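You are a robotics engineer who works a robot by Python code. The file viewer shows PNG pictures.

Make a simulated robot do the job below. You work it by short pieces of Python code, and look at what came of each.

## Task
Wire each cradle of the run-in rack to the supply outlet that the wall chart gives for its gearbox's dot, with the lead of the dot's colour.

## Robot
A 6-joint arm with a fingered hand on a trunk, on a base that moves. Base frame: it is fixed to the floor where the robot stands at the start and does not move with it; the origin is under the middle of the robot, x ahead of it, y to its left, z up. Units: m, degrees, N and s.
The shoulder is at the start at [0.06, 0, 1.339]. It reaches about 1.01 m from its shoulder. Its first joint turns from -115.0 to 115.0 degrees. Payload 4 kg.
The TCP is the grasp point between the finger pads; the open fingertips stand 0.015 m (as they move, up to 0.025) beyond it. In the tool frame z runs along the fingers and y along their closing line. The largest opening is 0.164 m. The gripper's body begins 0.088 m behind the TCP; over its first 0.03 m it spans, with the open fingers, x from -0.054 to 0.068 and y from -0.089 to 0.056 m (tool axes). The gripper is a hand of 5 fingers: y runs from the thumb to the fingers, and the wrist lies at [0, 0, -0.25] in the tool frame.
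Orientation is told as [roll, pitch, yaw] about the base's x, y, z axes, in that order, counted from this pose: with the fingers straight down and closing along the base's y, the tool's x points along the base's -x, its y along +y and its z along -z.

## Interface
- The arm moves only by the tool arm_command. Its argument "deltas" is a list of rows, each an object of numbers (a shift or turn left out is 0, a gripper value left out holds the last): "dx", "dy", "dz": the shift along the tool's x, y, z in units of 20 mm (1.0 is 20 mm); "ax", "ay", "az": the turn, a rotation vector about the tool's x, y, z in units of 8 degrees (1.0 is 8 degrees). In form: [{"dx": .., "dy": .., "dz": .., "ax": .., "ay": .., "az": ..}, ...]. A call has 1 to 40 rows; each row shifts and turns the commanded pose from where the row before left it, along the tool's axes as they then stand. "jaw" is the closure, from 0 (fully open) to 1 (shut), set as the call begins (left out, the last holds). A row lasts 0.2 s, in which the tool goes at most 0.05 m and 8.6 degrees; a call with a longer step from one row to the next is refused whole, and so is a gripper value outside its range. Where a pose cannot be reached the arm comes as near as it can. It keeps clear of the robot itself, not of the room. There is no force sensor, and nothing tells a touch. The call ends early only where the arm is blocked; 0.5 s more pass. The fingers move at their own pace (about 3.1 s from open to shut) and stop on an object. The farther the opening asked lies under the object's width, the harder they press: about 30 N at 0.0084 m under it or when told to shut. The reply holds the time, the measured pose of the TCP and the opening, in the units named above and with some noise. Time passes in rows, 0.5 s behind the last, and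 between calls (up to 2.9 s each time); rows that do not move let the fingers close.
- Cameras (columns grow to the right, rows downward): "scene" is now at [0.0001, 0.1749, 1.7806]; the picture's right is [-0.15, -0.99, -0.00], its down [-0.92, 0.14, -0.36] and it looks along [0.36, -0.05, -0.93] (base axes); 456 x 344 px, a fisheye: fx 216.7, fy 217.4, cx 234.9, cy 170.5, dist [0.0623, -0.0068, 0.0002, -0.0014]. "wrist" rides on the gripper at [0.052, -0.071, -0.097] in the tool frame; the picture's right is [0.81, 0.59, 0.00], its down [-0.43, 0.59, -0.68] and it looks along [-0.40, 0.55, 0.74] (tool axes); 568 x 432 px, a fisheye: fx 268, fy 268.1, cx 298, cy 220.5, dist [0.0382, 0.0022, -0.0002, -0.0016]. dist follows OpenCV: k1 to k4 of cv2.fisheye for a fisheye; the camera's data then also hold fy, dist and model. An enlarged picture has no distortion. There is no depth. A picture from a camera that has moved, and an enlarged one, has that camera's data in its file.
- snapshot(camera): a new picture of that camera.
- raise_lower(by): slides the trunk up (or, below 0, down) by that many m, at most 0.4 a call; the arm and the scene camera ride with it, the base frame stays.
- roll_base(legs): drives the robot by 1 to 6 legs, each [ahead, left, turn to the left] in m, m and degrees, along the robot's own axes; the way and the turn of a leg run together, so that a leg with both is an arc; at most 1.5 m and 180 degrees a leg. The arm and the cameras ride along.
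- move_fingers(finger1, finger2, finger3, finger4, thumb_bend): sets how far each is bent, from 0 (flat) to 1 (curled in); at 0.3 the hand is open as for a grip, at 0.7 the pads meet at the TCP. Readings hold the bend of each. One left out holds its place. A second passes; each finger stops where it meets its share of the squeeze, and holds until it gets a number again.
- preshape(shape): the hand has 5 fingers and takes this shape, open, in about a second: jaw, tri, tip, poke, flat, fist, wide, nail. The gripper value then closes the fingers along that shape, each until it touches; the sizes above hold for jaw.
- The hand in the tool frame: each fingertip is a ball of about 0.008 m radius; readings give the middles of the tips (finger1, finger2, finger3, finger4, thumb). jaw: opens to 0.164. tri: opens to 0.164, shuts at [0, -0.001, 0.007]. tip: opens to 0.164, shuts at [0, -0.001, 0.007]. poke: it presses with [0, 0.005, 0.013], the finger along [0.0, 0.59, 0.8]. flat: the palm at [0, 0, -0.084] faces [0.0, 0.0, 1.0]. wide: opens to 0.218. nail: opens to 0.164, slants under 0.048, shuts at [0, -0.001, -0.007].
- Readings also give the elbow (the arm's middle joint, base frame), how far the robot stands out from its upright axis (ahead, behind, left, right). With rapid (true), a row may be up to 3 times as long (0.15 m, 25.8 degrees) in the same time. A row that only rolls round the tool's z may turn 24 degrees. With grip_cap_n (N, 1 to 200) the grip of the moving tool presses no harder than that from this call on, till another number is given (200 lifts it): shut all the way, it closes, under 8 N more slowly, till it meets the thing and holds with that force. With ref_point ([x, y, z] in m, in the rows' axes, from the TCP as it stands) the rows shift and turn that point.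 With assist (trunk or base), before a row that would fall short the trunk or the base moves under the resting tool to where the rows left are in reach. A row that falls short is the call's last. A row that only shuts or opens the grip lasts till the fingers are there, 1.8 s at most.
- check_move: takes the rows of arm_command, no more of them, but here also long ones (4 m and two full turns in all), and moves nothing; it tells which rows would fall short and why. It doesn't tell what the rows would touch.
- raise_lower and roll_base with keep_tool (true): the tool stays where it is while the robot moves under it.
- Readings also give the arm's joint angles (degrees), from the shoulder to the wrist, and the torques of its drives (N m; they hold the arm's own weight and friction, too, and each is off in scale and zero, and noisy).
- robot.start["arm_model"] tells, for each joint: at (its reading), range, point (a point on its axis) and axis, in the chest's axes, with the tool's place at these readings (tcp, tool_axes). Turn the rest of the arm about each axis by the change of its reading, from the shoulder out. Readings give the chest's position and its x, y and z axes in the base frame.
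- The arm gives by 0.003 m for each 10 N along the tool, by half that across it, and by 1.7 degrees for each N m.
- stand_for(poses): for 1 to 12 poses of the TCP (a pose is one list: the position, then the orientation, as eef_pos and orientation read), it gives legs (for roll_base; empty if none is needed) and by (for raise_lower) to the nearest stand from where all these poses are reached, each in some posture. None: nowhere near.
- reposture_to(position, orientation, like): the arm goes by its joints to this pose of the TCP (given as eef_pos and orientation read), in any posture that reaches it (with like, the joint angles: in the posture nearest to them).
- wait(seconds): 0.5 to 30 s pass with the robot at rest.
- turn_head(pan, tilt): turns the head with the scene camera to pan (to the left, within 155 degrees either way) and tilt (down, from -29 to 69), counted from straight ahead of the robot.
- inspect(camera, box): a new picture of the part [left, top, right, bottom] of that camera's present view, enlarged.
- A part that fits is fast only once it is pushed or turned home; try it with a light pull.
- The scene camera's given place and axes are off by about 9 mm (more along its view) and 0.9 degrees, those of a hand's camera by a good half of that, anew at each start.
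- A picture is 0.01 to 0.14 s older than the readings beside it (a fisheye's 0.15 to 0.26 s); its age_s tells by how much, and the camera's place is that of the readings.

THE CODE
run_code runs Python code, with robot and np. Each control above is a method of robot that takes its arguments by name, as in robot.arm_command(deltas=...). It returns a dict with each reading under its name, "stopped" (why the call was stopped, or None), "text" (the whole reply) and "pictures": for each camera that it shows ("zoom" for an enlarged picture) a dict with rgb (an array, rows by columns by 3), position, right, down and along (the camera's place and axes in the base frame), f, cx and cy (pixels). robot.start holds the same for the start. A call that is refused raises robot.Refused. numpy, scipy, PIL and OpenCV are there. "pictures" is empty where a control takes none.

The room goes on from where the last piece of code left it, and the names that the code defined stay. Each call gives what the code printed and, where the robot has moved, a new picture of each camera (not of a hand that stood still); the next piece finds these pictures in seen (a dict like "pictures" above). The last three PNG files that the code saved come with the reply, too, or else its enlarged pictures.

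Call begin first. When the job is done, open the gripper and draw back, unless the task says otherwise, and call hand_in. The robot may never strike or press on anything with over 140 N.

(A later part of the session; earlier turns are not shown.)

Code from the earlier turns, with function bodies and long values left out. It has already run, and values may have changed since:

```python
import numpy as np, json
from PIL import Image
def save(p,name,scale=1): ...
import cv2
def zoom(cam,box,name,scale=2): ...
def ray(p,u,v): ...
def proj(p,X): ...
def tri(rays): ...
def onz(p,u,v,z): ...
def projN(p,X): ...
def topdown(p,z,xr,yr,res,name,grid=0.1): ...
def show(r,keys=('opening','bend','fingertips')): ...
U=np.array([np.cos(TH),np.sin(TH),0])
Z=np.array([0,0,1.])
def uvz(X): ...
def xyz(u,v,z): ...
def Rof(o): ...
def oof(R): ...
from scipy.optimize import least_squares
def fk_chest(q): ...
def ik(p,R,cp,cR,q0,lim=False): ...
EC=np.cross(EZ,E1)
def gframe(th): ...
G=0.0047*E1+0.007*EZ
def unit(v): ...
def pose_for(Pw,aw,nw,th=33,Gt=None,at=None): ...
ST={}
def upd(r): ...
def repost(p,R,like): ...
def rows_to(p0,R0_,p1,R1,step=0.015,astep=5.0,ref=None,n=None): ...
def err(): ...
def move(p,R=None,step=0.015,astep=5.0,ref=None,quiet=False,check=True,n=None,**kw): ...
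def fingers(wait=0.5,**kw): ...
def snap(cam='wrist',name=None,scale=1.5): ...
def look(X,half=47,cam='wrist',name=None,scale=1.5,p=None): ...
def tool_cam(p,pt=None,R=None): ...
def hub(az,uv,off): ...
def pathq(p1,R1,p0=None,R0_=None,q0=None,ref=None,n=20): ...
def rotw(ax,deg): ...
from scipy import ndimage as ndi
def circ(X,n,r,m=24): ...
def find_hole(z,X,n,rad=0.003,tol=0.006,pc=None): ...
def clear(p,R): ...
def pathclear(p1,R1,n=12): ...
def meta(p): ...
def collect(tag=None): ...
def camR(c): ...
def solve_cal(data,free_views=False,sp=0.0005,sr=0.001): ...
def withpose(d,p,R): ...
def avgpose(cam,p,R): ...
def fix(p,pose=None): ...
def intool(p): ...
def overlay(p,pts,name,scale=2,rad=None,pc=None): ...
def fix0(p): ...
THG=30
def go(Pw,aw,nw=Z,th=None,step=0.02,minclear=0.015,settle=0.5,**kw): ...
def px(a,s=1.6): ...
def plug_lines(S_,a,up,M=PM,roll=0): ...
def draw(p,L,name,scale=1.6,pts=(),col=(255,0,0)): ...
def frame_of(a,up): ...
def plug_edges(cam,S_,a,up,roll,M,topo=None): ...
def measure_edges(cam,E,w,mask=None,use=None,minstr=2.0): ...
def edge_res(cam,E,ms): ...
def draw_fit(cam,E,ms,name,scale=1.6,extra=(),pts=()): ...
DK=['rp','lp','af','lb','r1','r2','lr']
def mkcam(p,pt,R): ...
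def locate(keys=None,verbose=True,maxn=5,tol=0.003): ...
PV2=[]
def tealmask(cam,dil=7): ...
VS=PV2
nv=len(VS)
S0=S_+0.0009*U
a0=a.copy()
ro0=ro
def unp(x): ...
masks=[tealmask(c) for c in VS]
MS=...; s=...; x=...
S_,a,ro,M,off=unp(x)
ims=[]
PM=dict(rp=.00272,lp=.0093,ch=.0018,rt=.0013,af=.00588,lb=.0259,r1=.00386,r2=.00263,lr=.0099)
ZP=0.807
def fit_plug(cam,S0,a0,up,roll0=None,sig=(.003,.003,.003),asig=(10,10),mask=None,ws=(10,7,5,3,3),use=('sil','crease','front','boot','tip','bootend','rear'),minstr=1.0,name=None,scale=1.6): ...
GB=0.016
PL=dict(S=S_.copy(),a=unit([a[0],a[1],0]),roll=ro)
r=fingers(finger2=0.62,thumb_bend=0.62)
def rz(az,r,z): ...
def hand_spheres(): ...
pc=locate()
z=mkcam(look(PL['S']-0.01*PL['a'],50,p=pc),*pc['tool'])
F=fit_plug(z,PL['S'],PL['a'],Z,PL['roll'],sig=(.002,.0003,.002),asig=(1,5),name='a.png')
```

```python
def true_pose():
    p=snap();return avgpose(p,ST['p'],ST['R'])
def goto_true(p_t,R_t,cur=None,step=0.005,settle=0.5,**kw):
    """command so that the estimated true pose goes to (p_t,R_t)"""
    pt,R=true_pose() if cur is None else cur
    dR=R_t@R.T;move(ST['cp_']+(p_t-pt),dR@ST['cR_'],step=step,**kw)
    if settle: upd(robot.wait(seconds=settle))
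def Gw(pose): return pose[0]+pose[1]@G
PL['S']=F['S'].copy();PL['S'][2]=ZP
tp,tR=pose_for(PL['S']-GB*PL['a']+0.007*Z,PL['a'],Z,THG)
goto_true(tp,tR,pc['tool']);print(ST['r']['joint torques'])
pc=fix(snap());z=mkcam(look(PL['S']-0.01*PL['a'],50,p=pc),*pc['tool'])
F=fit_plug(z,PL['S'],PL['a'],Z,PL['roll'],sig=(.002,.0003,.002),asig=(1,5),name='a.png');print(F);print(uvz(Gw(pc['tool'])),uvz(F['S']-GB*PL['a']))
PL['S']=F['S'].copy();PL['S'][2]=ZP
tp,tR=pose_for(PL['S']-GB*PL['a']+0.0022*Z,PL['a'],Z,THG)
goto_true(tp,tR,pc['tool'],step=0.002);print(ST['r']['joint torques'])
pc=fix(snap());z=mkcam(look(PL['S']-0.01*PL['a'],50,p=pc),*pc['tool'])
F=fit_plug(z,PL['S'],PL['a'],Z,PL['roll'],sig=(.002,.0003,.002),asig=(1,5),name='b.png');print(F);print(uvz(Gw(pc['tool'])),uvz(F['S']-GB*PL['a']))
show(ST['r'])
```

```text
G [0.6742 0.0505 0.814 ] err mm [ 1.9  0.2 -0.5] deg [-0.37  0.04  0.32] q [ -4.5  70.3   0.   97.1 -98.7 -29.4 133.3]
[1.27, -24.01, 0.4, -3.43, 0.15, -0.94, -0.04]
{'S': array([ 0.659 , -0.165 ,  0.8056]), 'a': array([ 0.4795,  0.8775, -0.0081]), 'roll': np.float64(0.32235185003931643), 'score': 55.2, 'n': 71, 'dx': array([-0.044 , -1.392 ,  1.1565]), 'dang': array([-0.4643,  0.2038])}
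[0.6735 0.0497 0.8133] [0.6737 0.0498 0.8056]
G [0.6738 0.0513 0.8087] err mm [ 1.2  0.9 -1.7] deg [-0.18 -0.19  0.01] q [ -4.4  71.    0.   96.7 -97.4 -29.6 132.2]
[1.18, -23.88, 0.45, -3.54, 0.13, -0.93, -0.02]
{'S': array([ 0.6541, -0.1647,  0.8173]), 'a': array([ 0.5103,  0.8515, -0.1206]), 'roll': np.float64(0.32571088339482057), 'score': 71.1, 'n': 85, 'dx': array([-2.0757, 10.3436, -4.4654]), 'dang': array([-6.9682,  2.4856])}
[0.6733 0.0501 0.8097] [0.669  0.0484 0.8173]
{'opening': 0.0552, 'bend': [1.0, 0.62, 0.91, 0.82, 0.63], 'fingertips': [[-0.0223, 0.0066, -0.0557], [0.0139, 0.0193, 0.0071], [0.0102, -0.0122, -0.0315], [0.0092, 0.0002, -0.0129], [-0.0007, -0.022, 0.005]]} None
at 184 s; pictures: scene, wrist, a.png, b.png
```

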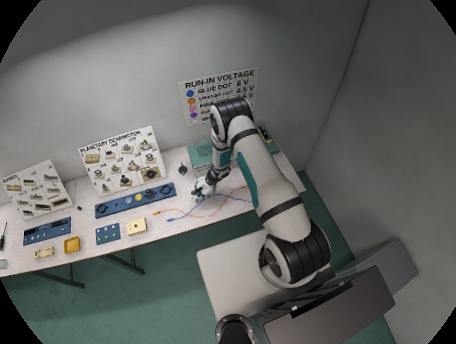

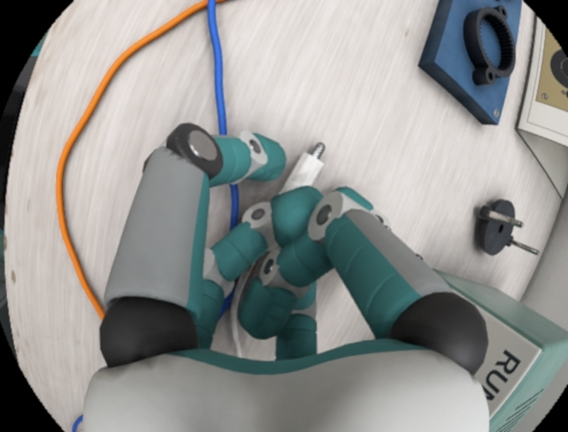

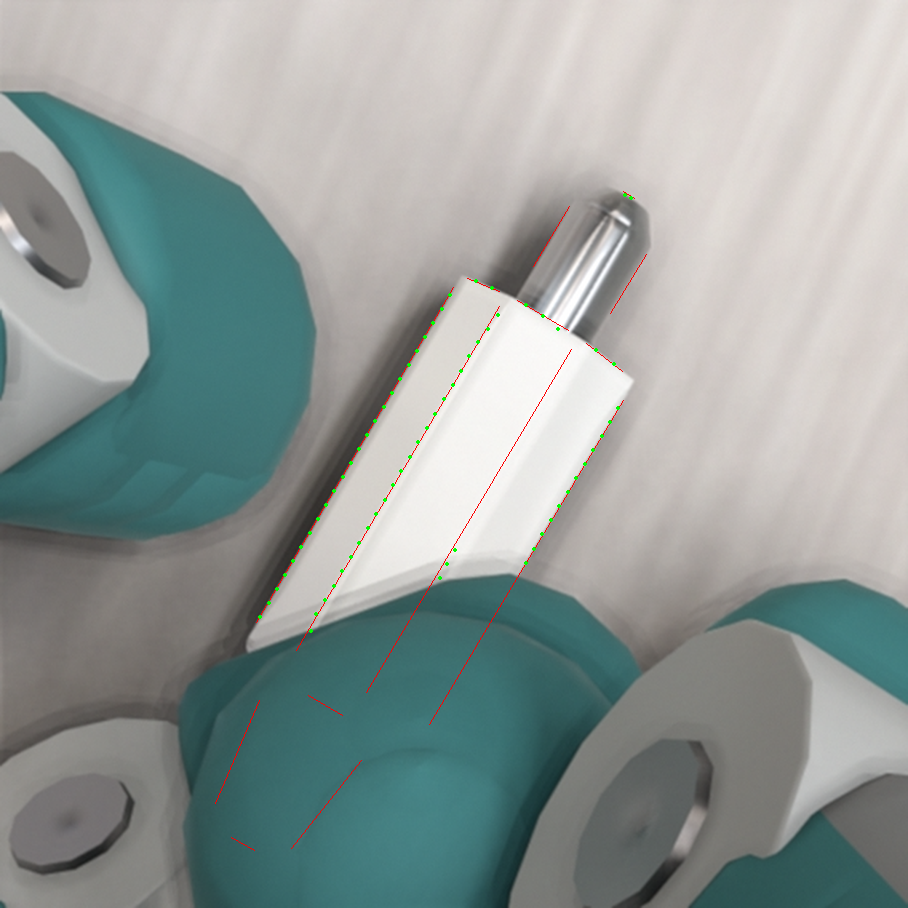

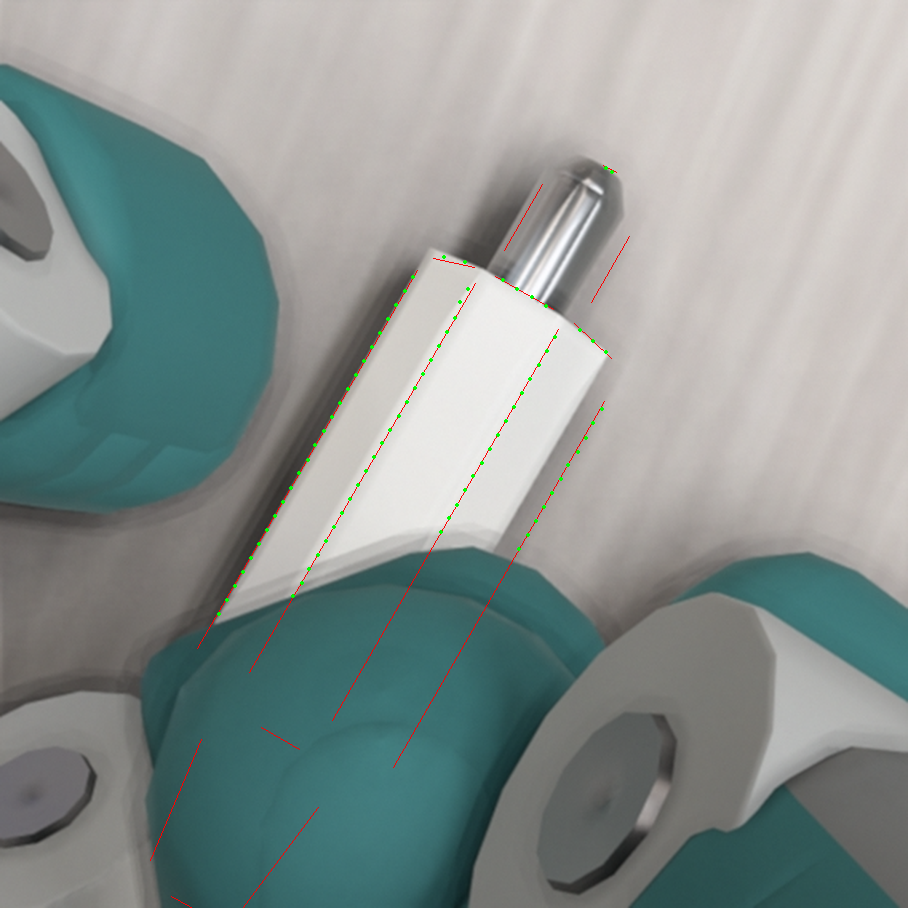

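```python
def grad_maps(cam):
    if '_g' not in cam:
        img=cv2.GaussianBlur(np.asarray(cam['rgb']).astype(np.float32),(0,0),1.2)
        cam['_g']=(cv2.Sobel(img,cv2.CV_32F,1,0)/8,cv2.Sobel(img,cv2.CV_32F,0,1)/8)
    return cam['_g']
def coarse(cam,S0,a,up,roll,mask,rng_px=25,rots=(-4,-2,0,2,4),use=('sil','front','tip','boot','bootend','rear')):
    gx,gy=grad_maps(cam);H,W_=gx.shape[:2];best=None;v=unit(S0-cam['position'])
    sh=np.arange(-rng_px,rng_px+1);DX,DY=np.meshgrid(sh,sh)
    for rd in rots:
        ar=rotw(v,rd)@a;E,_=plug_edges(cam,S0,ar,up,roll,PM);sc=np.zeros(DX.shape)
        for nm,P0,P1 in E:
            if nm not in use: continue
            c0,c1=proj(cam,P0),proj(cam,P1);L=np.linalg.norm(c1-c0);tv=(c1-c0)/L;nv=np.array([-tv[1],tv[0]]);m=max(2,int(L/8))
            g=np.sqrt(np.clip(np.linalg.norm(gx*nv[0]+gy*nv[1],axis=2)/1.73-0.7*np.linalg.norm(gx*tv[0]+gy*tv[1],axis=2)/1.73,0,16))*(~mask)
            for s in (np.arange(m)+.5)/m:
                c=np.round(c0+(c1-c0)*s).astype(int);sc+=g[np.clip(c[1]+DY,0,H-1),np.clip(c[0]+DX,0,W_-1)]*(1.5 if nm in('front','tip') else 1)
        i=np.unravel_index(np.argmax(sc),sc.shape)
        if best is None or sc[i]>best[0]: best=(sc[i],DX[i],DY[i],ar)
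    c=proj(cam,S0)+[best[1],best[2]];o,d=ray(cam,*c)
    return o+d*np.linalg.norm(S0-o),best[3]
def fit_plug(cam,S0,a0,up,roll0=None,sig=(.003,.003,.003),asig=(10,10),mask=None,ws=(5,4,3,3),use=('sil','crease','front','boot','tip','bootend','rear'),minstr=1.0,name=None,scale=1.6,rng_px=25,rots=(-4,-2,0,2,4),Sini=None,aini=None):
    a0,n,b=frame_of(a0,up);B=np.stack([a0,n,b],1);mask=tealmask(cam) if mask is None else mask
    def unp(x): return S0+B@x[:3],unit(a0+x[3]*n*50+x[4]*b*50),x[5]*50
    def rob(r): return np.sign(r)*np.sqrt(np.log1p((r/0.8)**2))*1.0
    def run(x,x00):
        for w in ws:
            S_,a,ro=unp(x);E,topo=plug_edges(cam,S_,a,up,ro,PM);ms=measure_edges(cam,E,w,mask,use,minstr)
            def f(x):
                S_,a,ro=unp(x)
                return np.r_[rob(edge_res(cam,plug_edges(cam,S_,a,up,ro,PM,topo)[0],ms))*0.6,x[:3]/np.array(sig),x[3:5]*50/np.radians(asig),(x[5]-x00)*50/0.2]
            s=least_squares(f,x,x_scale=.001,max_nfev=25);x=s.x
        S_,a,ro=unp(x);r=edge_res(cam,plug_edges(cam,S_,a,up,ro,PM,topo)[0],ms);wt=np.array([0.4 if m[2]=='crease' else 1 for m in ms])
        return x,ms,(wt*np.exp(-.5*(r/0.7)**2)).sum()
    best=None
    Si,ai=coarse(cam,S0 if Sini is None else Sini,a0 if aini is None else aini,up,roll0 or 0,mask,rng_px,rots)
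    for r0 in ([roll0] if roll0 is not None else np.radians([-17,-6,6,17])):
        x=np.r_[B.T@(Si-S0),ai@n/(ai@a0)/50,ai@b/(ai@a0)/50,r0/50];res=run(x,r0/50)
        if best is None or res[2]>best[2]: best=res
    x,ms,sc=best;S_,a,ro=unp(x)
    if name: draw_fit(cam,plug_edges(cam,S_,a,up,ro,PM)[0],ms,name,scale)
    return dict(S=S_,a=a,roll=ro,score=round(float(sc),1),n=len(ms),dx=x[:3]*1000,dang=np.degrees(x[3:5]*50))
F=fit_plug(z,PL['S'],PL['a'],Z,PL['roll'],sig=(.002,.0004,.002),asig=(1,5),name='a.png');print(F)
pt,R=pc['tool'];AT,NT=gframe(THG)
def rel(S,a): 
    d=S-G;return 'S-G (a,n,c) mm',np.array([d@AT,d@NT,d@EC]).round(5)*1000,'pitch,yaw',np.degrees([np.arcsin(a@NT),np.arcsin(a@EC)]).round(1)
H=dict(S=R.T@(F['S']-pt),a=R.T@F['a'],roll=F['roll']);print(rel(H['S'],H['a']))
r=fingers(finger2=0.71,thumb_bend=0.71,wait=1.0);show(r);print(r['joint torques'])
HB=[250,110,350,210]
def handzoom(): return robot.inspect(camera='wrist',box=HB)['pictures']['zoom']
z2=intool(handzoom());H2=fit_plug(z2,H['S'],H['a'],NT,None,sig=(.002,.002,.002),asig=(8,8),name='b.png');print(H2,rel(H2['S'],H2['a']))
```

```text
{'S': array([ 0.6581, -0.1643,  0.8065]), 'a': array([0.4755, 0.8797, 0.0016]), 'roll': np.float64(0.32033080098762207), 'score': 43.1, 'n': 71, 'dx': array([ 0.1767, -0.5181, -1.1685]), 'dang': array([ 0.0924, -0.059 ])}
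('S-G (a,n,c) mm', array([15.9 , -3.31, -0.84]), 'pitch,yaw', array([-0.3, -0.4]))
{'opening': 0.0455, 'bend': [1.0, 0.62, 0.91, 0.82, 0.75], 'fingertips': [[-0.0223, 0.0066, -0.0557], [0.0113, 0.0157, 0.013], [0.0112, -0.0127, -0.0317], [0.0091, 0.0007, -0.0124], [0.0, -0.0019, 0.0007]]} None
[1.81, -18.82, 0.5, -3.53, 0.01, 0.68, 0.06]
{'S': array([ 0.0159, -0.0029,  0.0184]), 'a': array([ 0.769 , -0.3563,  0.5307]), 'roll': np.float64(0.1520212687057216), 'score': 14.5, 'n': 42, 'dx': array([-0.4189, -0.8741,  3.0446]), 'dang': array([-1.9566, -5.4431])} ('S-G (a,n,c) mm', array([15.5 , -4.18,  2.21]), 'pitch,yaw', array([-2.2, -5.8]))
at 186 s; pictures: scene, wrist, a.png, b.png
```

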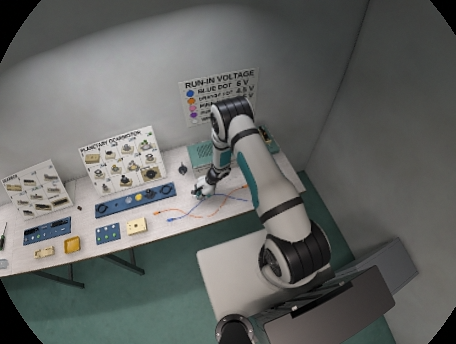

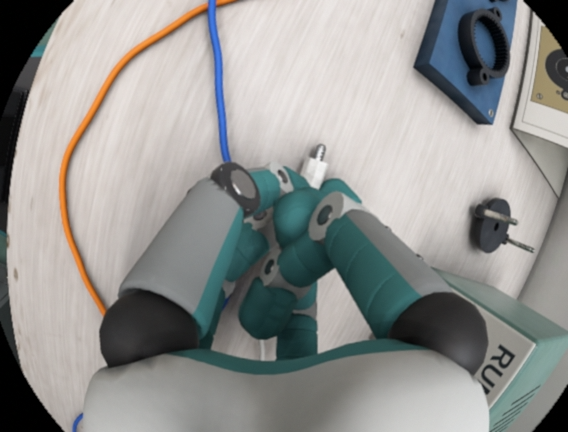

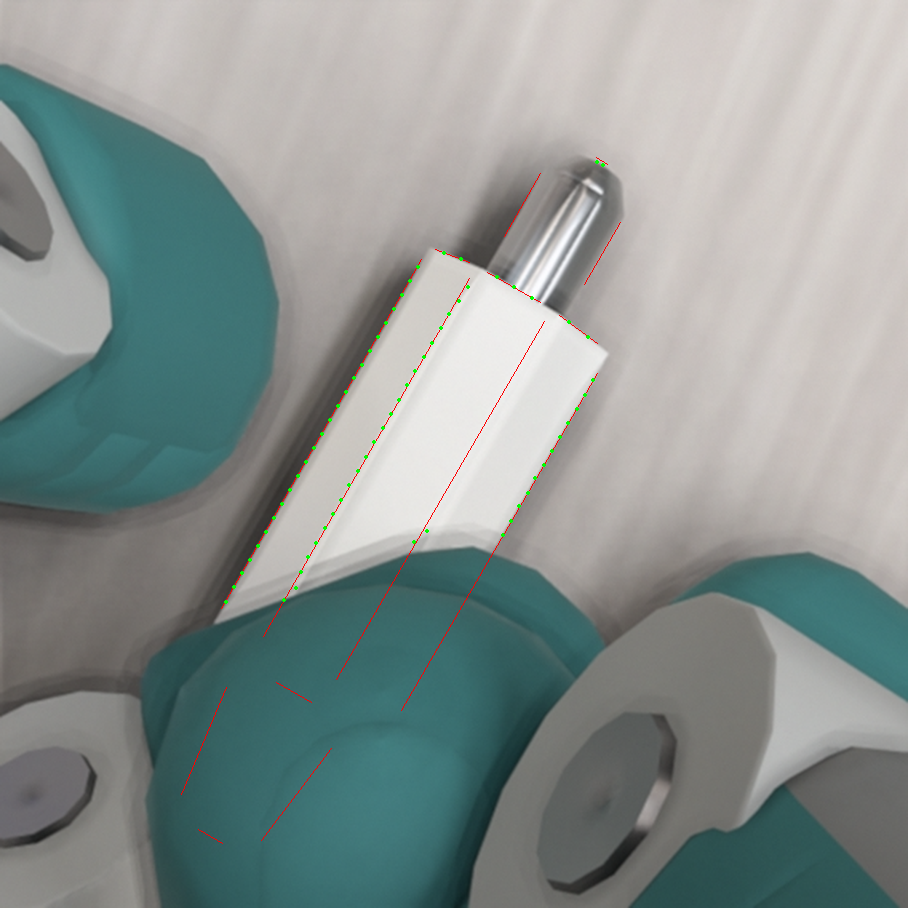

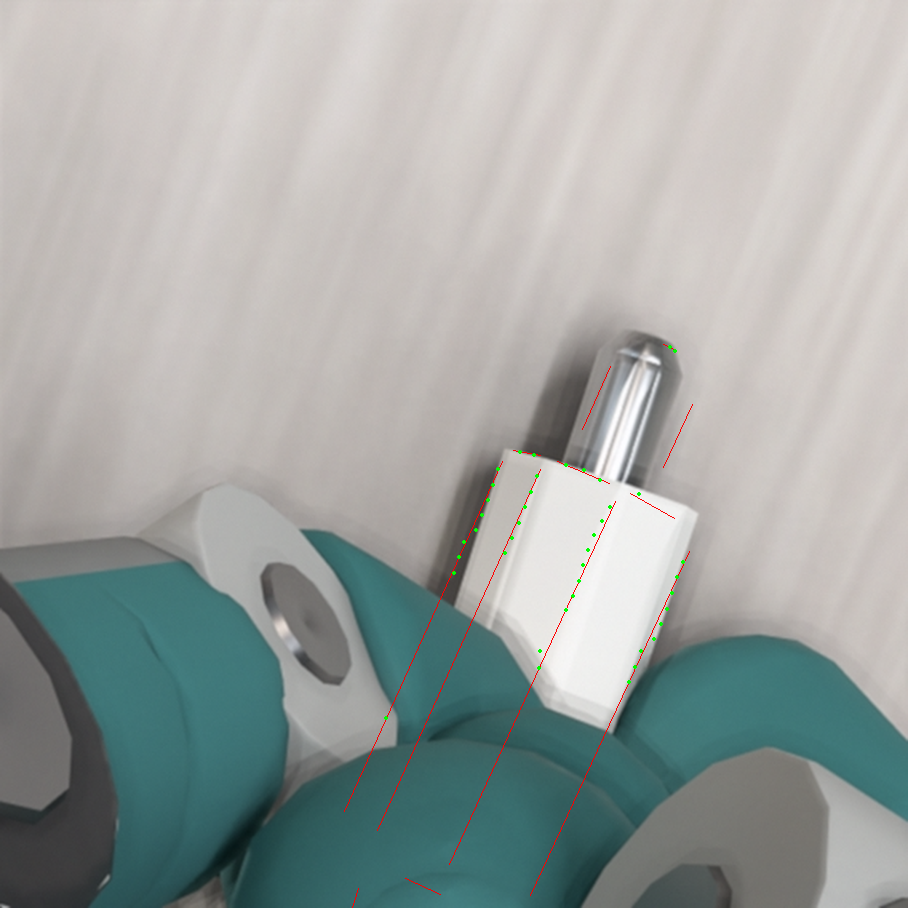

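```python
print(uvz(Gw(true_pose())),err())
r=fingers(finger2=0.6,thumb_bend=0.6,wait=1.0);show(r);print(r['joint torques']);print(uvz(Gw(true_pose())),err())
z2=intool(handzoom());H2=fit_plug(z2,H['S'],H['a'],NT,None,sig=(.004,.0006,.004),asig=(1,15),name='b.png',rng_px=60,rots=(-15,-12,-9,-6,-3,0,3));print(H2,rel(H2['S'],H2['a']))
def tips(r=None):
    r=ST['r'] if r is None else r;T=np.array(r['fingertips']);return {k:(np.array([(T[i]-G)@AT,(T[i]-G)@NT,(T[i]-G)@EC])*1000).round(1) for k,i in(('f2',1),('th',4))}
print(tips())
```

```text
[0.6732 0.0497 0.814 ] (array([0.67  , 0.0437, 3.4361]), array([ 0.0106, -0.5474, -0.0368]))
{'opening': 0.0599, 'bend': [1.0, 0.61, 0.91, 0.82, 0.61], 'fingertips': [[-0.0223, 0.0066, -0.0557], [0.0135, 0.0209, 0.0102], [0.0097, -0.012, -0.0306], [0.0088, -0.0001, -0.0137], [0.0002, -0.0291, 0.007]]} None
[2.45, -21.84, 0.45, -2.9, 0.21, -0.01, 0.02]
[0.6739 0.0513 0.8124] (array([2.27  , 0.9437, 1.7361]), array([-0.0534, -0.3388,  0.012 ]))
{'S': array([ 0.0149, -0.0056,  0.0182]), 'a': array([ 0.7358, -0.4639,  0.4933]), 'roll': np.float64(-0.27485098405084557), 'score': 46.5, 'n': 68, 'dx': array([-0.6364, -0.7871,  0.0702]), 'dang': array([ -0.0512, -12.1427])} ('S-G (a,n,c) mm', array([15.26, -4.09, -0.77]), 'pitch,yaw', array([ -0.3, -12.3]))
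{'f2': array([ 3.1, -1.9, 24. ]), 'th': array([  3.9,   2.2, -27.6])}
at 189 s; pictures: scene, wrist, b.png
```

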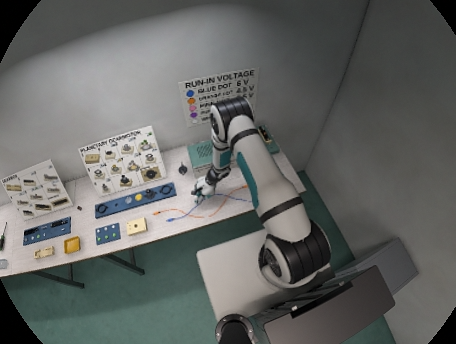

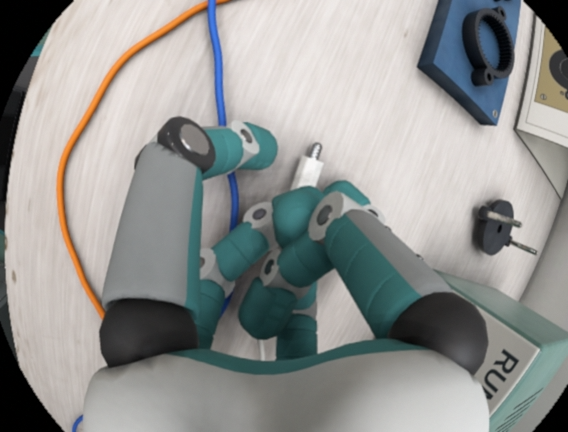

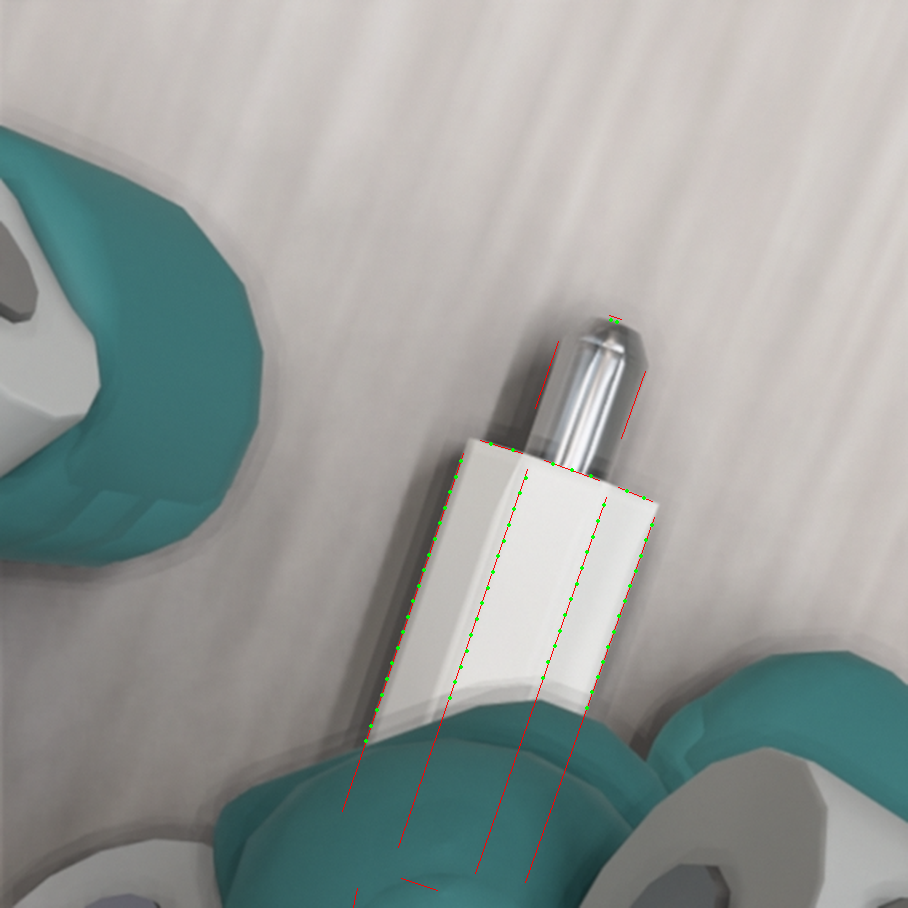

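```python
pt,R=true_pose();PL=dict(S=pt+R@H2['S'],a=R@H2['a'],roll=H2['roll']);print(uvz(PL['S']),uvz(PL['a']))
PL['a']=unit([PL['a'][0],PL['a'][1],0])
move(ST['cp_']+0.025*Z,step=0.005,grip_cap_n=8)
r=fingers(finger2=0.58,thumb_bend=0.58);print(tips(),r['bend'],r['joint torques'])
for b in [0.61,0.63,0.645,0.655,0.665,0.675,0.685]:
    r=fingers(finger2=b,thumb_bend=b,wait=0.5);print(b,tips(),r['bend'])
    if b==0.665: 
        z=intool(robot.inspect(camera='wrist',box=[230,120,370,260])['pictures']['zoom']);overlay(z,[r['fingertips'][1],r['fingertips'][4]],'a.png',1.6,0.008)
r=fingers(finger2=0.60,thumb_bend=0.60);print(tips())
r=fingers(finger2=0.64,thumb_bend=0.64);print(tips())
```

```text
[0.6756 0.0665 0.8084] [-0.0564  0.9984  0.0019]
G [0.6741 0.0505 0.835 ] err mm [ 1.5  0.1 -0.4] deg [-0.32 -0.3  -0.08] q [ -4.4  67.1   0.   99.6 -98.9 -29.7 134. ]
{'f2': array([ 5. ,  2.9, 33.1]), 'th': array([  1.9,   5.1, -27.4])} [1.0, 0.57, 0.9, 0.81, 0.57] [1.48, -23.82, 0.38, -3.61, 0.14, -0.93, -0.03]
0.61 {'f2': array([ 3. ,  1.8, 26.2]), 'th': array([ -0.6,   4.5, -21. ])} [1.0, 0.61, 0.9, 0.81, 0.61]
0.63 {'f2': array([ 1.7,  1.7, 22.1]), 'th': array([ -0.4,   4.8, -20.4])} [1.0, 0.63, 0.9, 0.81, 0.7]
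0.645 {'f2': array([ 1.9,  0.7, 20.2]), 'th': array([ -4.3,   6.7, -12.3])} [1.0, 0.64, 0.9, 0.81, 0.65]
0.655 {'f2': array([ 1.6,  0.1, 17.8]), 'th': array([ -5. ,   7.3, -11.4])} [1.0, 0.65, 0.9, 0.81, 0.66]
0.665 {'f2': array([ 0.6,  0.2, 15.6]), 'th': array([ -5.1,   5.9, -10.3])} [1.0, 0.66, 0.9, 0.81, 0.69]
0.675 {'f2': array([-0.8, -0.4, 13.1]), 'th': array([-5.7,  5.5, -8.9])} [1.0, 0.67, 0.9, 0.81, 0.7]
0.685 {'f2': array([-1.1, -0.1, 11.6]), 'th': array([-5.5,  4.4, -7. ])} [1.0, 0.68, 0.9, 0.81, 0.68]
{'f2': array([ 2.4,  0.9, 21. ]), 'th': array([  2.4,   2.1, -25.2])}
{'f2': array([ 1.8,  0.7, 19. ]), 'th': array([ -4.3,   6.8, -13.4])}
at 207 s; pictures: scene, wrist, a.png
```

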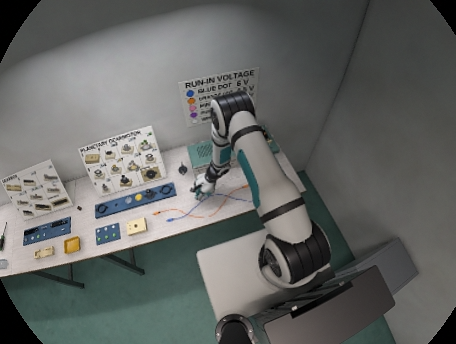

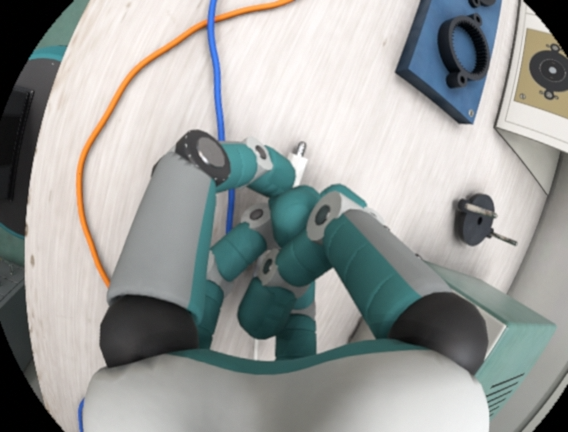

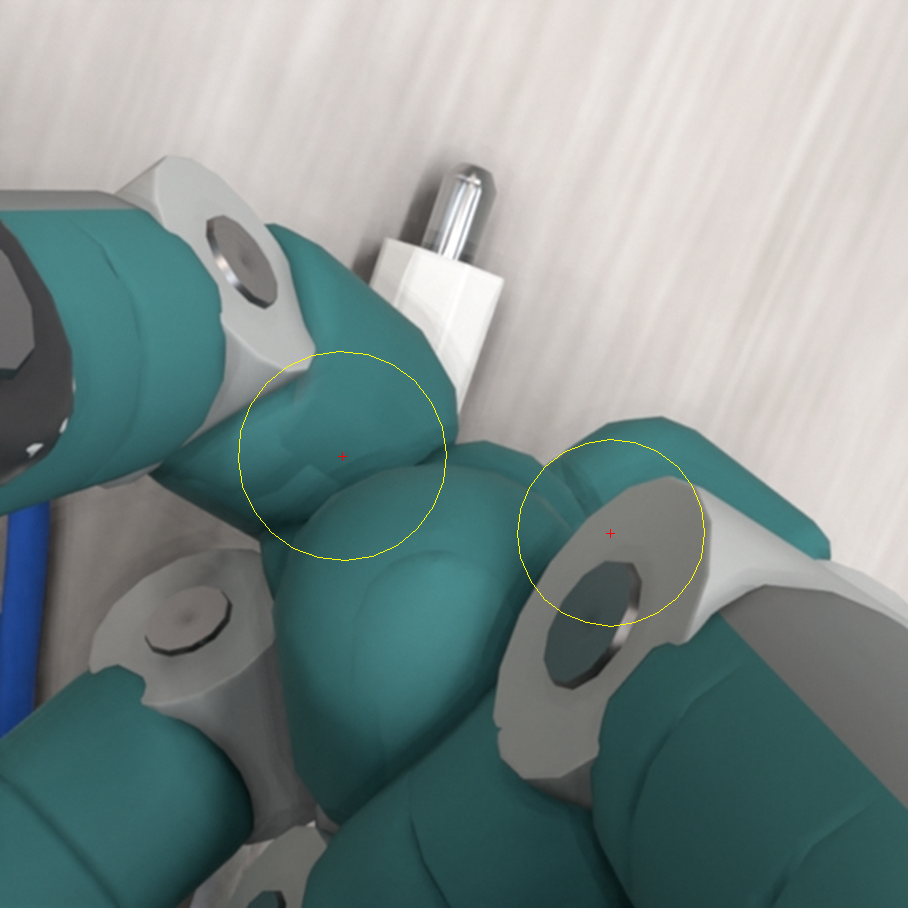

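```python
move(ST['cp_']+0.06*Z,step=0.015)
r=fingers(finger2=0.5,thumb_bend=0.5)
r=fingers(finger4=0.45,wait=1);r=fingers(finger3=0.45,wait=1);r=fingers(finger1=0.45,wait=1.5);show(r)
def sweep(bs):
    for b in bs:
        r=fingers(finger2=b,thumb_bend=b,wait=0.5);print(b,tips(),r['bend'],r['fingertips'][4])
sweep([0.58,0.61,0.63,0.645,0.655,0.665,0.675,0.685,0.6])
print('tuck without pressing')
r=fingers(finger2=0.5,thumb_bend=0.5)
r=fingers(finger1=1.0,wait=2);show(r)
r=fingers(finger3=0.87,wait=2);show(r)
r=fingers(finger4=0.77,wait=2);show(r)
sweep([0.58,0.61,0.63,0.645,0.655,0.665])
snap('wrist','a.png')
```

```text
G [0.6728 0.0499 0.8933] err mm [ 0.3 -0.5 -2.1] deg [-0.32 -0.3  -0.18] q [  -4.2   58.1    0.   105.9 -103.8  -30.3  139.5]
{'opening': 0.0391, 'bend': [0.81, 0.5, 0.53, 0.45, 0.5], 'fingertips': [[-0.0019, 0.0004, -0.0164], [0.028, 0.0391, 0.0057], [-0.0263, 0.0347, 0.0071], [-0.0558, -0.018, 0.0067], [0.0004, -0.0493, 0.0062]]} None
0.58 {'f2': array([ 5.1,  2.8, 32.4]), 'th': array([  5.2,   3.1, -33. ])} [0.66, 0.57, 0.45, 0.45, 0.57] [0.0001, -0.0347, 0.0069]
0.61 {'f2': array([ 3.5,  1.8, 25.9]), 'th': array([  1.9,   2.7, -25.6])} [0.51, 0.61, 0.45, 0.45, 0.61] [-0.0006, -0.0267, 0.0056]
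0.63 {'f2': array([ 1.7,  1.4, 22. ]), 'th': array([  0.6,   1.7, -22. ])} [0.45, 0.63, 0.45, 0.45, 0.63] [-0.001, -0.0228, 0.0058]
0.645 {'f2': array([ 0.9,  1.2, 19.9]), 'th': array([  0.9,   1.2, -19.8])} [0.45, 0.64, 0.45, 0.45, 0.64] [-0.0003, -0.0207, 0.0064]
0.655 {'f2': array([-0.3, -0.3, 16.9]), 'th': array([ -0.1,   1.9, -16.7])} [0.45, 0.65, 0.45, 0.45, 0.65] [0.0001, -0.0176, 0.0053]
0.665 {'f2': array([-0.1, -0.5, 15.3]), 'th': array([ -0.5,   1.3, -15.7])} [0.45, 0.66, 0.45, 0.45, 0.66] [-0.0002, -0.0164, 0.0056]
0.675 {'f2': array([-0.9, -0.8, 12.4]), 'th': array([ -1.1,   0.8, -13.1])} [0.45, 0.67, 0.45, 0.45, 0.66] [-0.0001, -0.0137, 0.0057]
0.685 {'f2': array([ 0.3,  0.2, 11.7]), 'th': array([ -1. ,   0.1, -12.2])} [0.45, 0.67, 0.45, 0.45, 0.67] [-0.0001, -0.0128, 0.0064]
0.6 {'f2': array([ 1.9,  1.8, 20.8]), 'th': array([  3.1,   3.9, -26. ])} [0.45, 0.63, 0.45, 0.45, 0.6] [0.0008, -0.0276, 0.0052]
tuck without pressing
{'opening': 0.0335, 'bend': [0.73, 0.5, 0.45, 0.45, 0.5], 'fingertips': [[0.0135, -0.0044, -0.0083], [0.0294, 0.039, 0.0059], [-0.0354, 0.0474, 0.0055], [-0.0558, -0.018, 0.0067], [-0.0002, -0.0491, 0.0054]]} None
{'opening': 0.0544, 'bend': [0.93, 0.5, 0.67, 0.45, 0.5], 'fingertips': [[-0.0116, 0.0038, -0.0372], [0.0294, 0.039, 0.0059], [-0.0116, 0.0158, -0.0003], [-0.0558, -0.018, 0.0067], [-0.0002, -0.0491, 0.0054]]} None
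{'opening': 0.0648, 'bend': [1.0, 0.5, 0.83, 0.58, 0.5], 'fingertips': [[-0.0205, 0.0072, -0.0477], [0.0294, 0.039, 0.0059], [0.0044, -0.0078, -0.016], [-0.029, -0.0102, 0.0092], [-0.0002, -0.0491, 0.0054]]} None
0.58 {'f2': array([ 5.6,  4. , 33. ]), 'th': array([  5. ,   4.3, -33.3])} [1.0, 0.57, 0.85, 0.68, 0.57] [0.0003, -0.0351, 0.0058]
0.61 {'f2': array([ 3.5,  2. , 24.7]), 'th': array([  2.3,   2.9, -22.1])} [1.0, 0.61, 0.86, 0.76, 0.62] [0.0009, -0.0235, 0.0056]
0.63 {'f2': array([ 2.1,  1.1, 21.5]), 'th': array([ -1.1,   5. , -19.1])} [1.0, 0.63, 0.86, 0.76, 0.64] [0.0, -0.0201, 0.0021]
0.645 {'f2': array([ 0.9,  0.6, 18.9]), 'th': array([ -3.9,   6.9, -13.2])} [1.0, 0.64, 0.86, 0.76, 0.64] [0.0005, -0.014, -0.0009]
0.655 {'f2': array([ 1.2,  0.1, 17.8]), 'th': array([ -3.9,   5.8, -12.5])} [1.0, 0.65, 0.86, 0.76, 0.65] [0.0002, -0.0132, 0.0]
0.665 {'f2': array([ 0.6,  0.2, 15.5]), 'th': array([ -4.5,   5.9, -11. ])} [1.0, 0.66, 0.86, 0.76, 0.69] [0.0002, -0.0116, -0.0004]
at 253 s; pictures: scene, wrist, a.png
```

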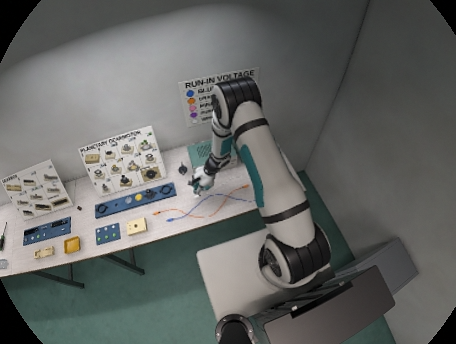

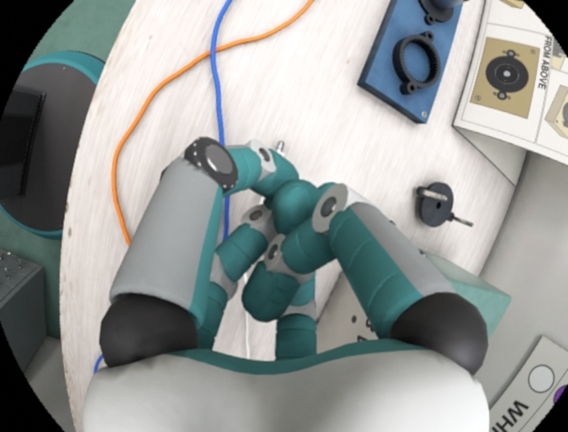

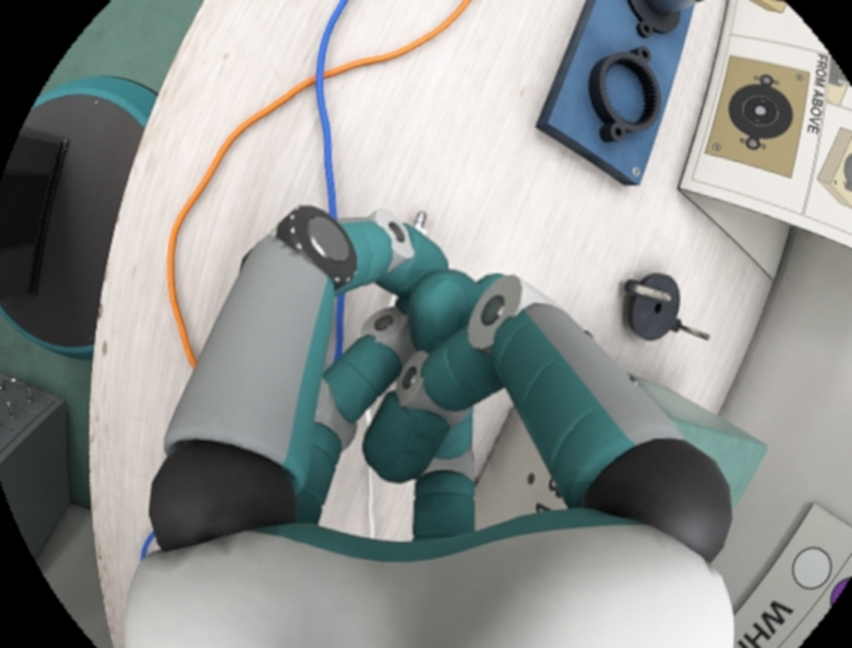

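```python
upd(robot.arm_command(deltas=[{'dx':0}],grip_cap_n=200))
def trial(f1,f3,f4,order):
    fingers(finger2=0.5,thumb_bend=0.5,wait=0)
    fingers(finger4=0.45,wait=0.5);fingers(finger3=0.45,wait=0.5);fingers(finger1=0.45,wait=1.0)
    d={'finger1':f1,'finger3':f3,'finger4':f4}
    for k in order:
        if d[k]!=0.45: fingers(wait=1.5,**{k:d[k]})
    fingers(finger2=0.63,thumb_bend=0.63,wait=0.5)
    r=fingers(finger2=0.665,thumb_bend=0.665,wait=0.5);print((f1,f3,f4),tips(),r['bend'],r['fingertips'])
O=['finger1','finger3','finger4']
trial(1,.45,.45,O);trial(.45,1,.45,O);trial(.45,.45,1,O);trial(1,.88,.45,O);trial(1,.45,.88,O);trial(1,.8,.88,['finger1','finger4','finger3'])
snap('wrist','a.png')
```

```text
(1, 0.45, 0.45) {'f2': array([ 0.7,  0.4, 15.4]), 'th': array([  0.5,   0.3, -15.4])} [1.0, 0.66, 0.45, 0.45, 0.66] [[-0.0192, 0.0067, -0.0477], [0.01, 0.0129, 0.007], [-0.0343, 0.0478, 0.0074], [-0.0565, -0.0178, 0.0073], [0.0003, -0.0163, 0.007]]
(0.45, 1, 0.45) {'f2': array([ 0.5, -0.4, 15.4]), 'th': array([ -0. ,   0.8, -15. ])} [0.45, 0.66, 1.0, 0.45, 0.66] [[0.0558, -0.0174, 0.007], [0.0094, 0.0131, 0.0076], [0.0126, -0.0168, -0.046], [-0.0565, -0.0178, 0.0073], [0.0002, -0.0158, 0.0063]]
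(0.45, 0.45, 1) {'f2': array([ 0.2,  1.5, 15.4]), 'th': array([ -0.5,   1.3, -15.8])} [0.45, 0.66, 0.45, 1.0, 0.66] [[0.0558, -0.0174, 0.007], [0.0101, 0.0129, 0.0058], [-0.0338, 0.0475, 0.0063], [0.0199, 0.0064, -0.0465], [-0.0002, -0.0166, 0.0056]]
(1, 0.88, 0.45) {'f2': array([ 1.6,  0.4, 15. ]), 'th': array([  0.3,   0.7, -15.4])} [1.0, 0.66, 0.86, 0.45, 0.66] [[-0.0194, 0.0062, -0.0477], [0.0106, 0.0123, 0.0074], [0.0083, -0.0114, -0.0203], [-0.0561, -0.0185, 0.0067], [0.0003, -0.0163, 0.0066]]
(1, 0.45, 0.88) {'f2': array([ 0.6,  0.2, 15.6]), 'th': array([  0.5,   0.8, -15.7])} [1.0, 0.66, 0.45, 0.86, 0.66] [[-0.0204, 0.0067, -0.0469], [0.0099, 0.0132, 0.0071], [-0.0352, 0.0479, 0.0067], [0.0125, 0.0035, -0.0199], [0.0004, -0.0166, 0.0066]]
(1, 0.8, 0.88) {'f2': array([ 0.4,  0.2, 15.3]), 'th': array([ -1.3,   1.7, -14. ])} [1.0, 0.66, 0.77, 0.87, 0.68] [[-0.0201, 0.0071, -0.0483], [0.0096, 0.013, 0.007], [0.0036, -0.0036, -0.0043], [0.0143, 0.0029, -0.0209], [-0.0001, -0.0147, 0.0049]]
at 338 s; pictures: scene, wrist, a.png
```

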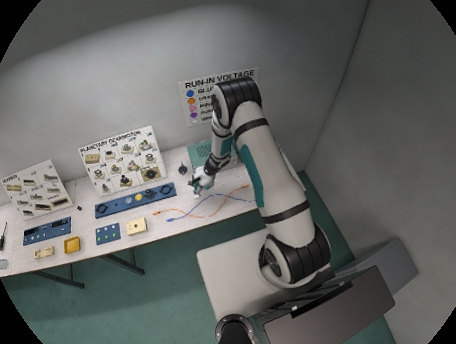

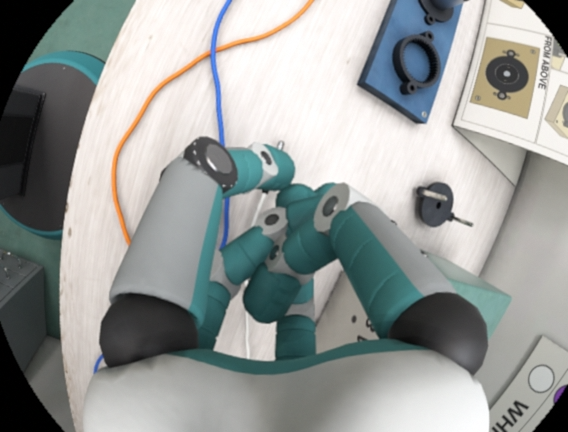

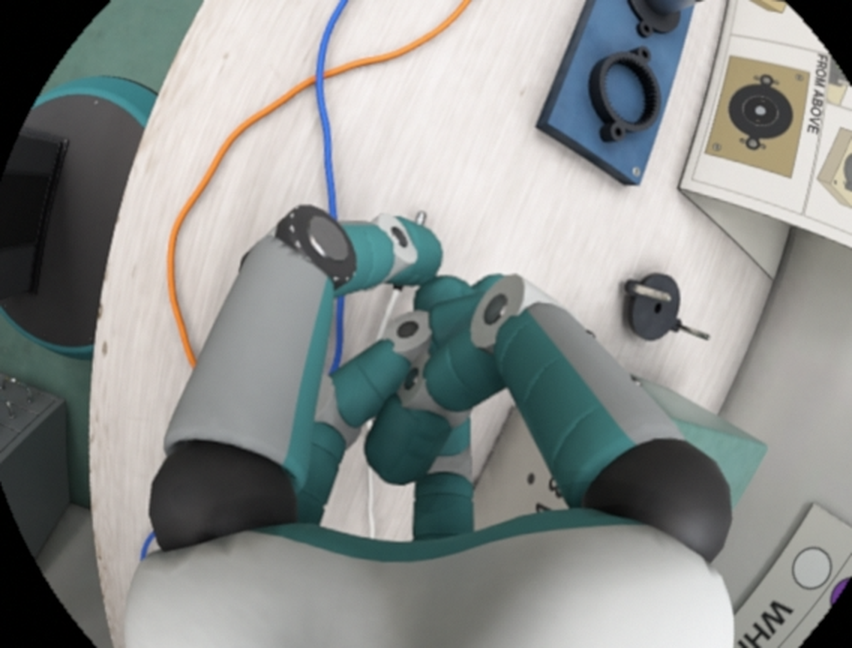

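```python
def untuck():
    fingers(finger2=0.45,thumb_bend=0.45,wait=0)
    b=ST['r']['bend'];o=sorted([(b[0],'finger1'),(b[2],'finger3'),(b[3],'finger4')])
    for _,k in o: fingers(wait=0.5,**{k:0.45})
    upd(robot.wait(seconds=1))
def trial(order,name=None):
    untuck()
    for k in order: fingers(wait=1.5,**{k:1.0})
    upd(robot.wait(seconds=1))
    for b in(0.61,0.645,0.665):
        r=fingers(finger2=b,thumb_bend=b,wait=0.5);print(order,b,tips(),r['bend'])
    print(r['fingertips'])
    if name: save(robot.inspect(camera='wrist',box=[190,110,410,330])['pictures']['zoom'],name,1.3)
trial(['finger1','finger4','finger3'],'a.png')
trial(['finger4','finger1','finger3'],'b.png')
trial(['finger3','finger1','finger4'],'c.png')
```

```text
['finger1', 'finger4', 'finger3'] 0.61 {'f2': array([ 3. ,  1.3, 25.4]), 'th': array([  1.5,   3. , -22.4])} [1.0, 0.61, 0.8, 0.91, 0.62]
['finger1', 'finger4', 'finger3'] 0.645 {'f2': array([ 1.4,  0.5, 19.3]), 'th': array([ -0.2,   3.5, -17.1])} [1.0, 0.64, 0.8, 0.91, 0.65]
['finger1', 'finger4', 'finger3'] 0.665 {'f2': array([ 0.2,  0.7, 15.3]), 'th': array([ -1. ,   1.5, -13.9])} [1.0, 0.66, 0.8, 0.91, 0.69]
[[-0.0221, 0.0058, -0.0545], [0.0097, 0.0129, 0.0065], [0.0019, 0.0013, -0.0135], [0.0155, 0.0052, -0.0311], [0.0001, -0.0146, 0.0052]]
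['finger4', 'finger1', 'finger3'] 0.61 {'f2': array([ 2.4,  1.6, 25.2]), 'th': array([  1.5,   3.1, -21.9])} [0.9, 0.61, 0.79, 1.0, 0.62]
['finger4', 'finger1', 'finger3'] 0.645 {'f2': array([ 0.6,  0.4, 20.5]), 'th': array([ -1.1,   2.8, -17.1])} [0.9, 0.64, 0.79, 1.0, 0.65]
['finger4', 'finger1', 'finger3'] 0.665 {'f2': array([ 0.2,  0.3, 15.7]), 'th': array([ -0.9,   1.2, -12.8])} [0.9, 0.66, 0.79, 1.0, 0.68]
[[-0.0142, 0.0058, -0.0297], [0.0096, 0.0134, 0.0068], [-0.0012, -0.001, -0.0134], [0.022, 0.0075, -0.0542], [0.0004, -0.0136, 0.0055]]
['finger3', 'finger1', 'finger4'] 0.61 {'f2': array([ 2.7,  2. , 25.9]), 'th': array([  1.3,   3.4, -23.2])} [0.9, 0.61, 1.0, 0.8, 0.62]
['finger3', 'finger1', 'finger4'] 0.645 {'f2': array([ 1.3,  0.9, 19.4]), 'th': array([ -0.2,   2.2, -17.1])} [0.9, 0.64, 1.0, 0.8, 0.65]
['finger3', 'finger1', 'finger4'] 0.665 {'f2': array([ 1.2,  0.2, 15.7]), 'th': array([ -1.7,   1.7, -13. ])} [0.9, 0.66, 1.0, 0.8, 0.68]
[[-0.0137, 0.0036, -0.0296], [0.0104, 0.0131, 0.0074], [0.0143, -0.0173, -0.0543], [-0.0009, 0.0011, -0.013], [-0.0001, -0.0136, 0.0047]]
at 402 s; pictures: scene, wrist, a.png, b.png, c.png
```

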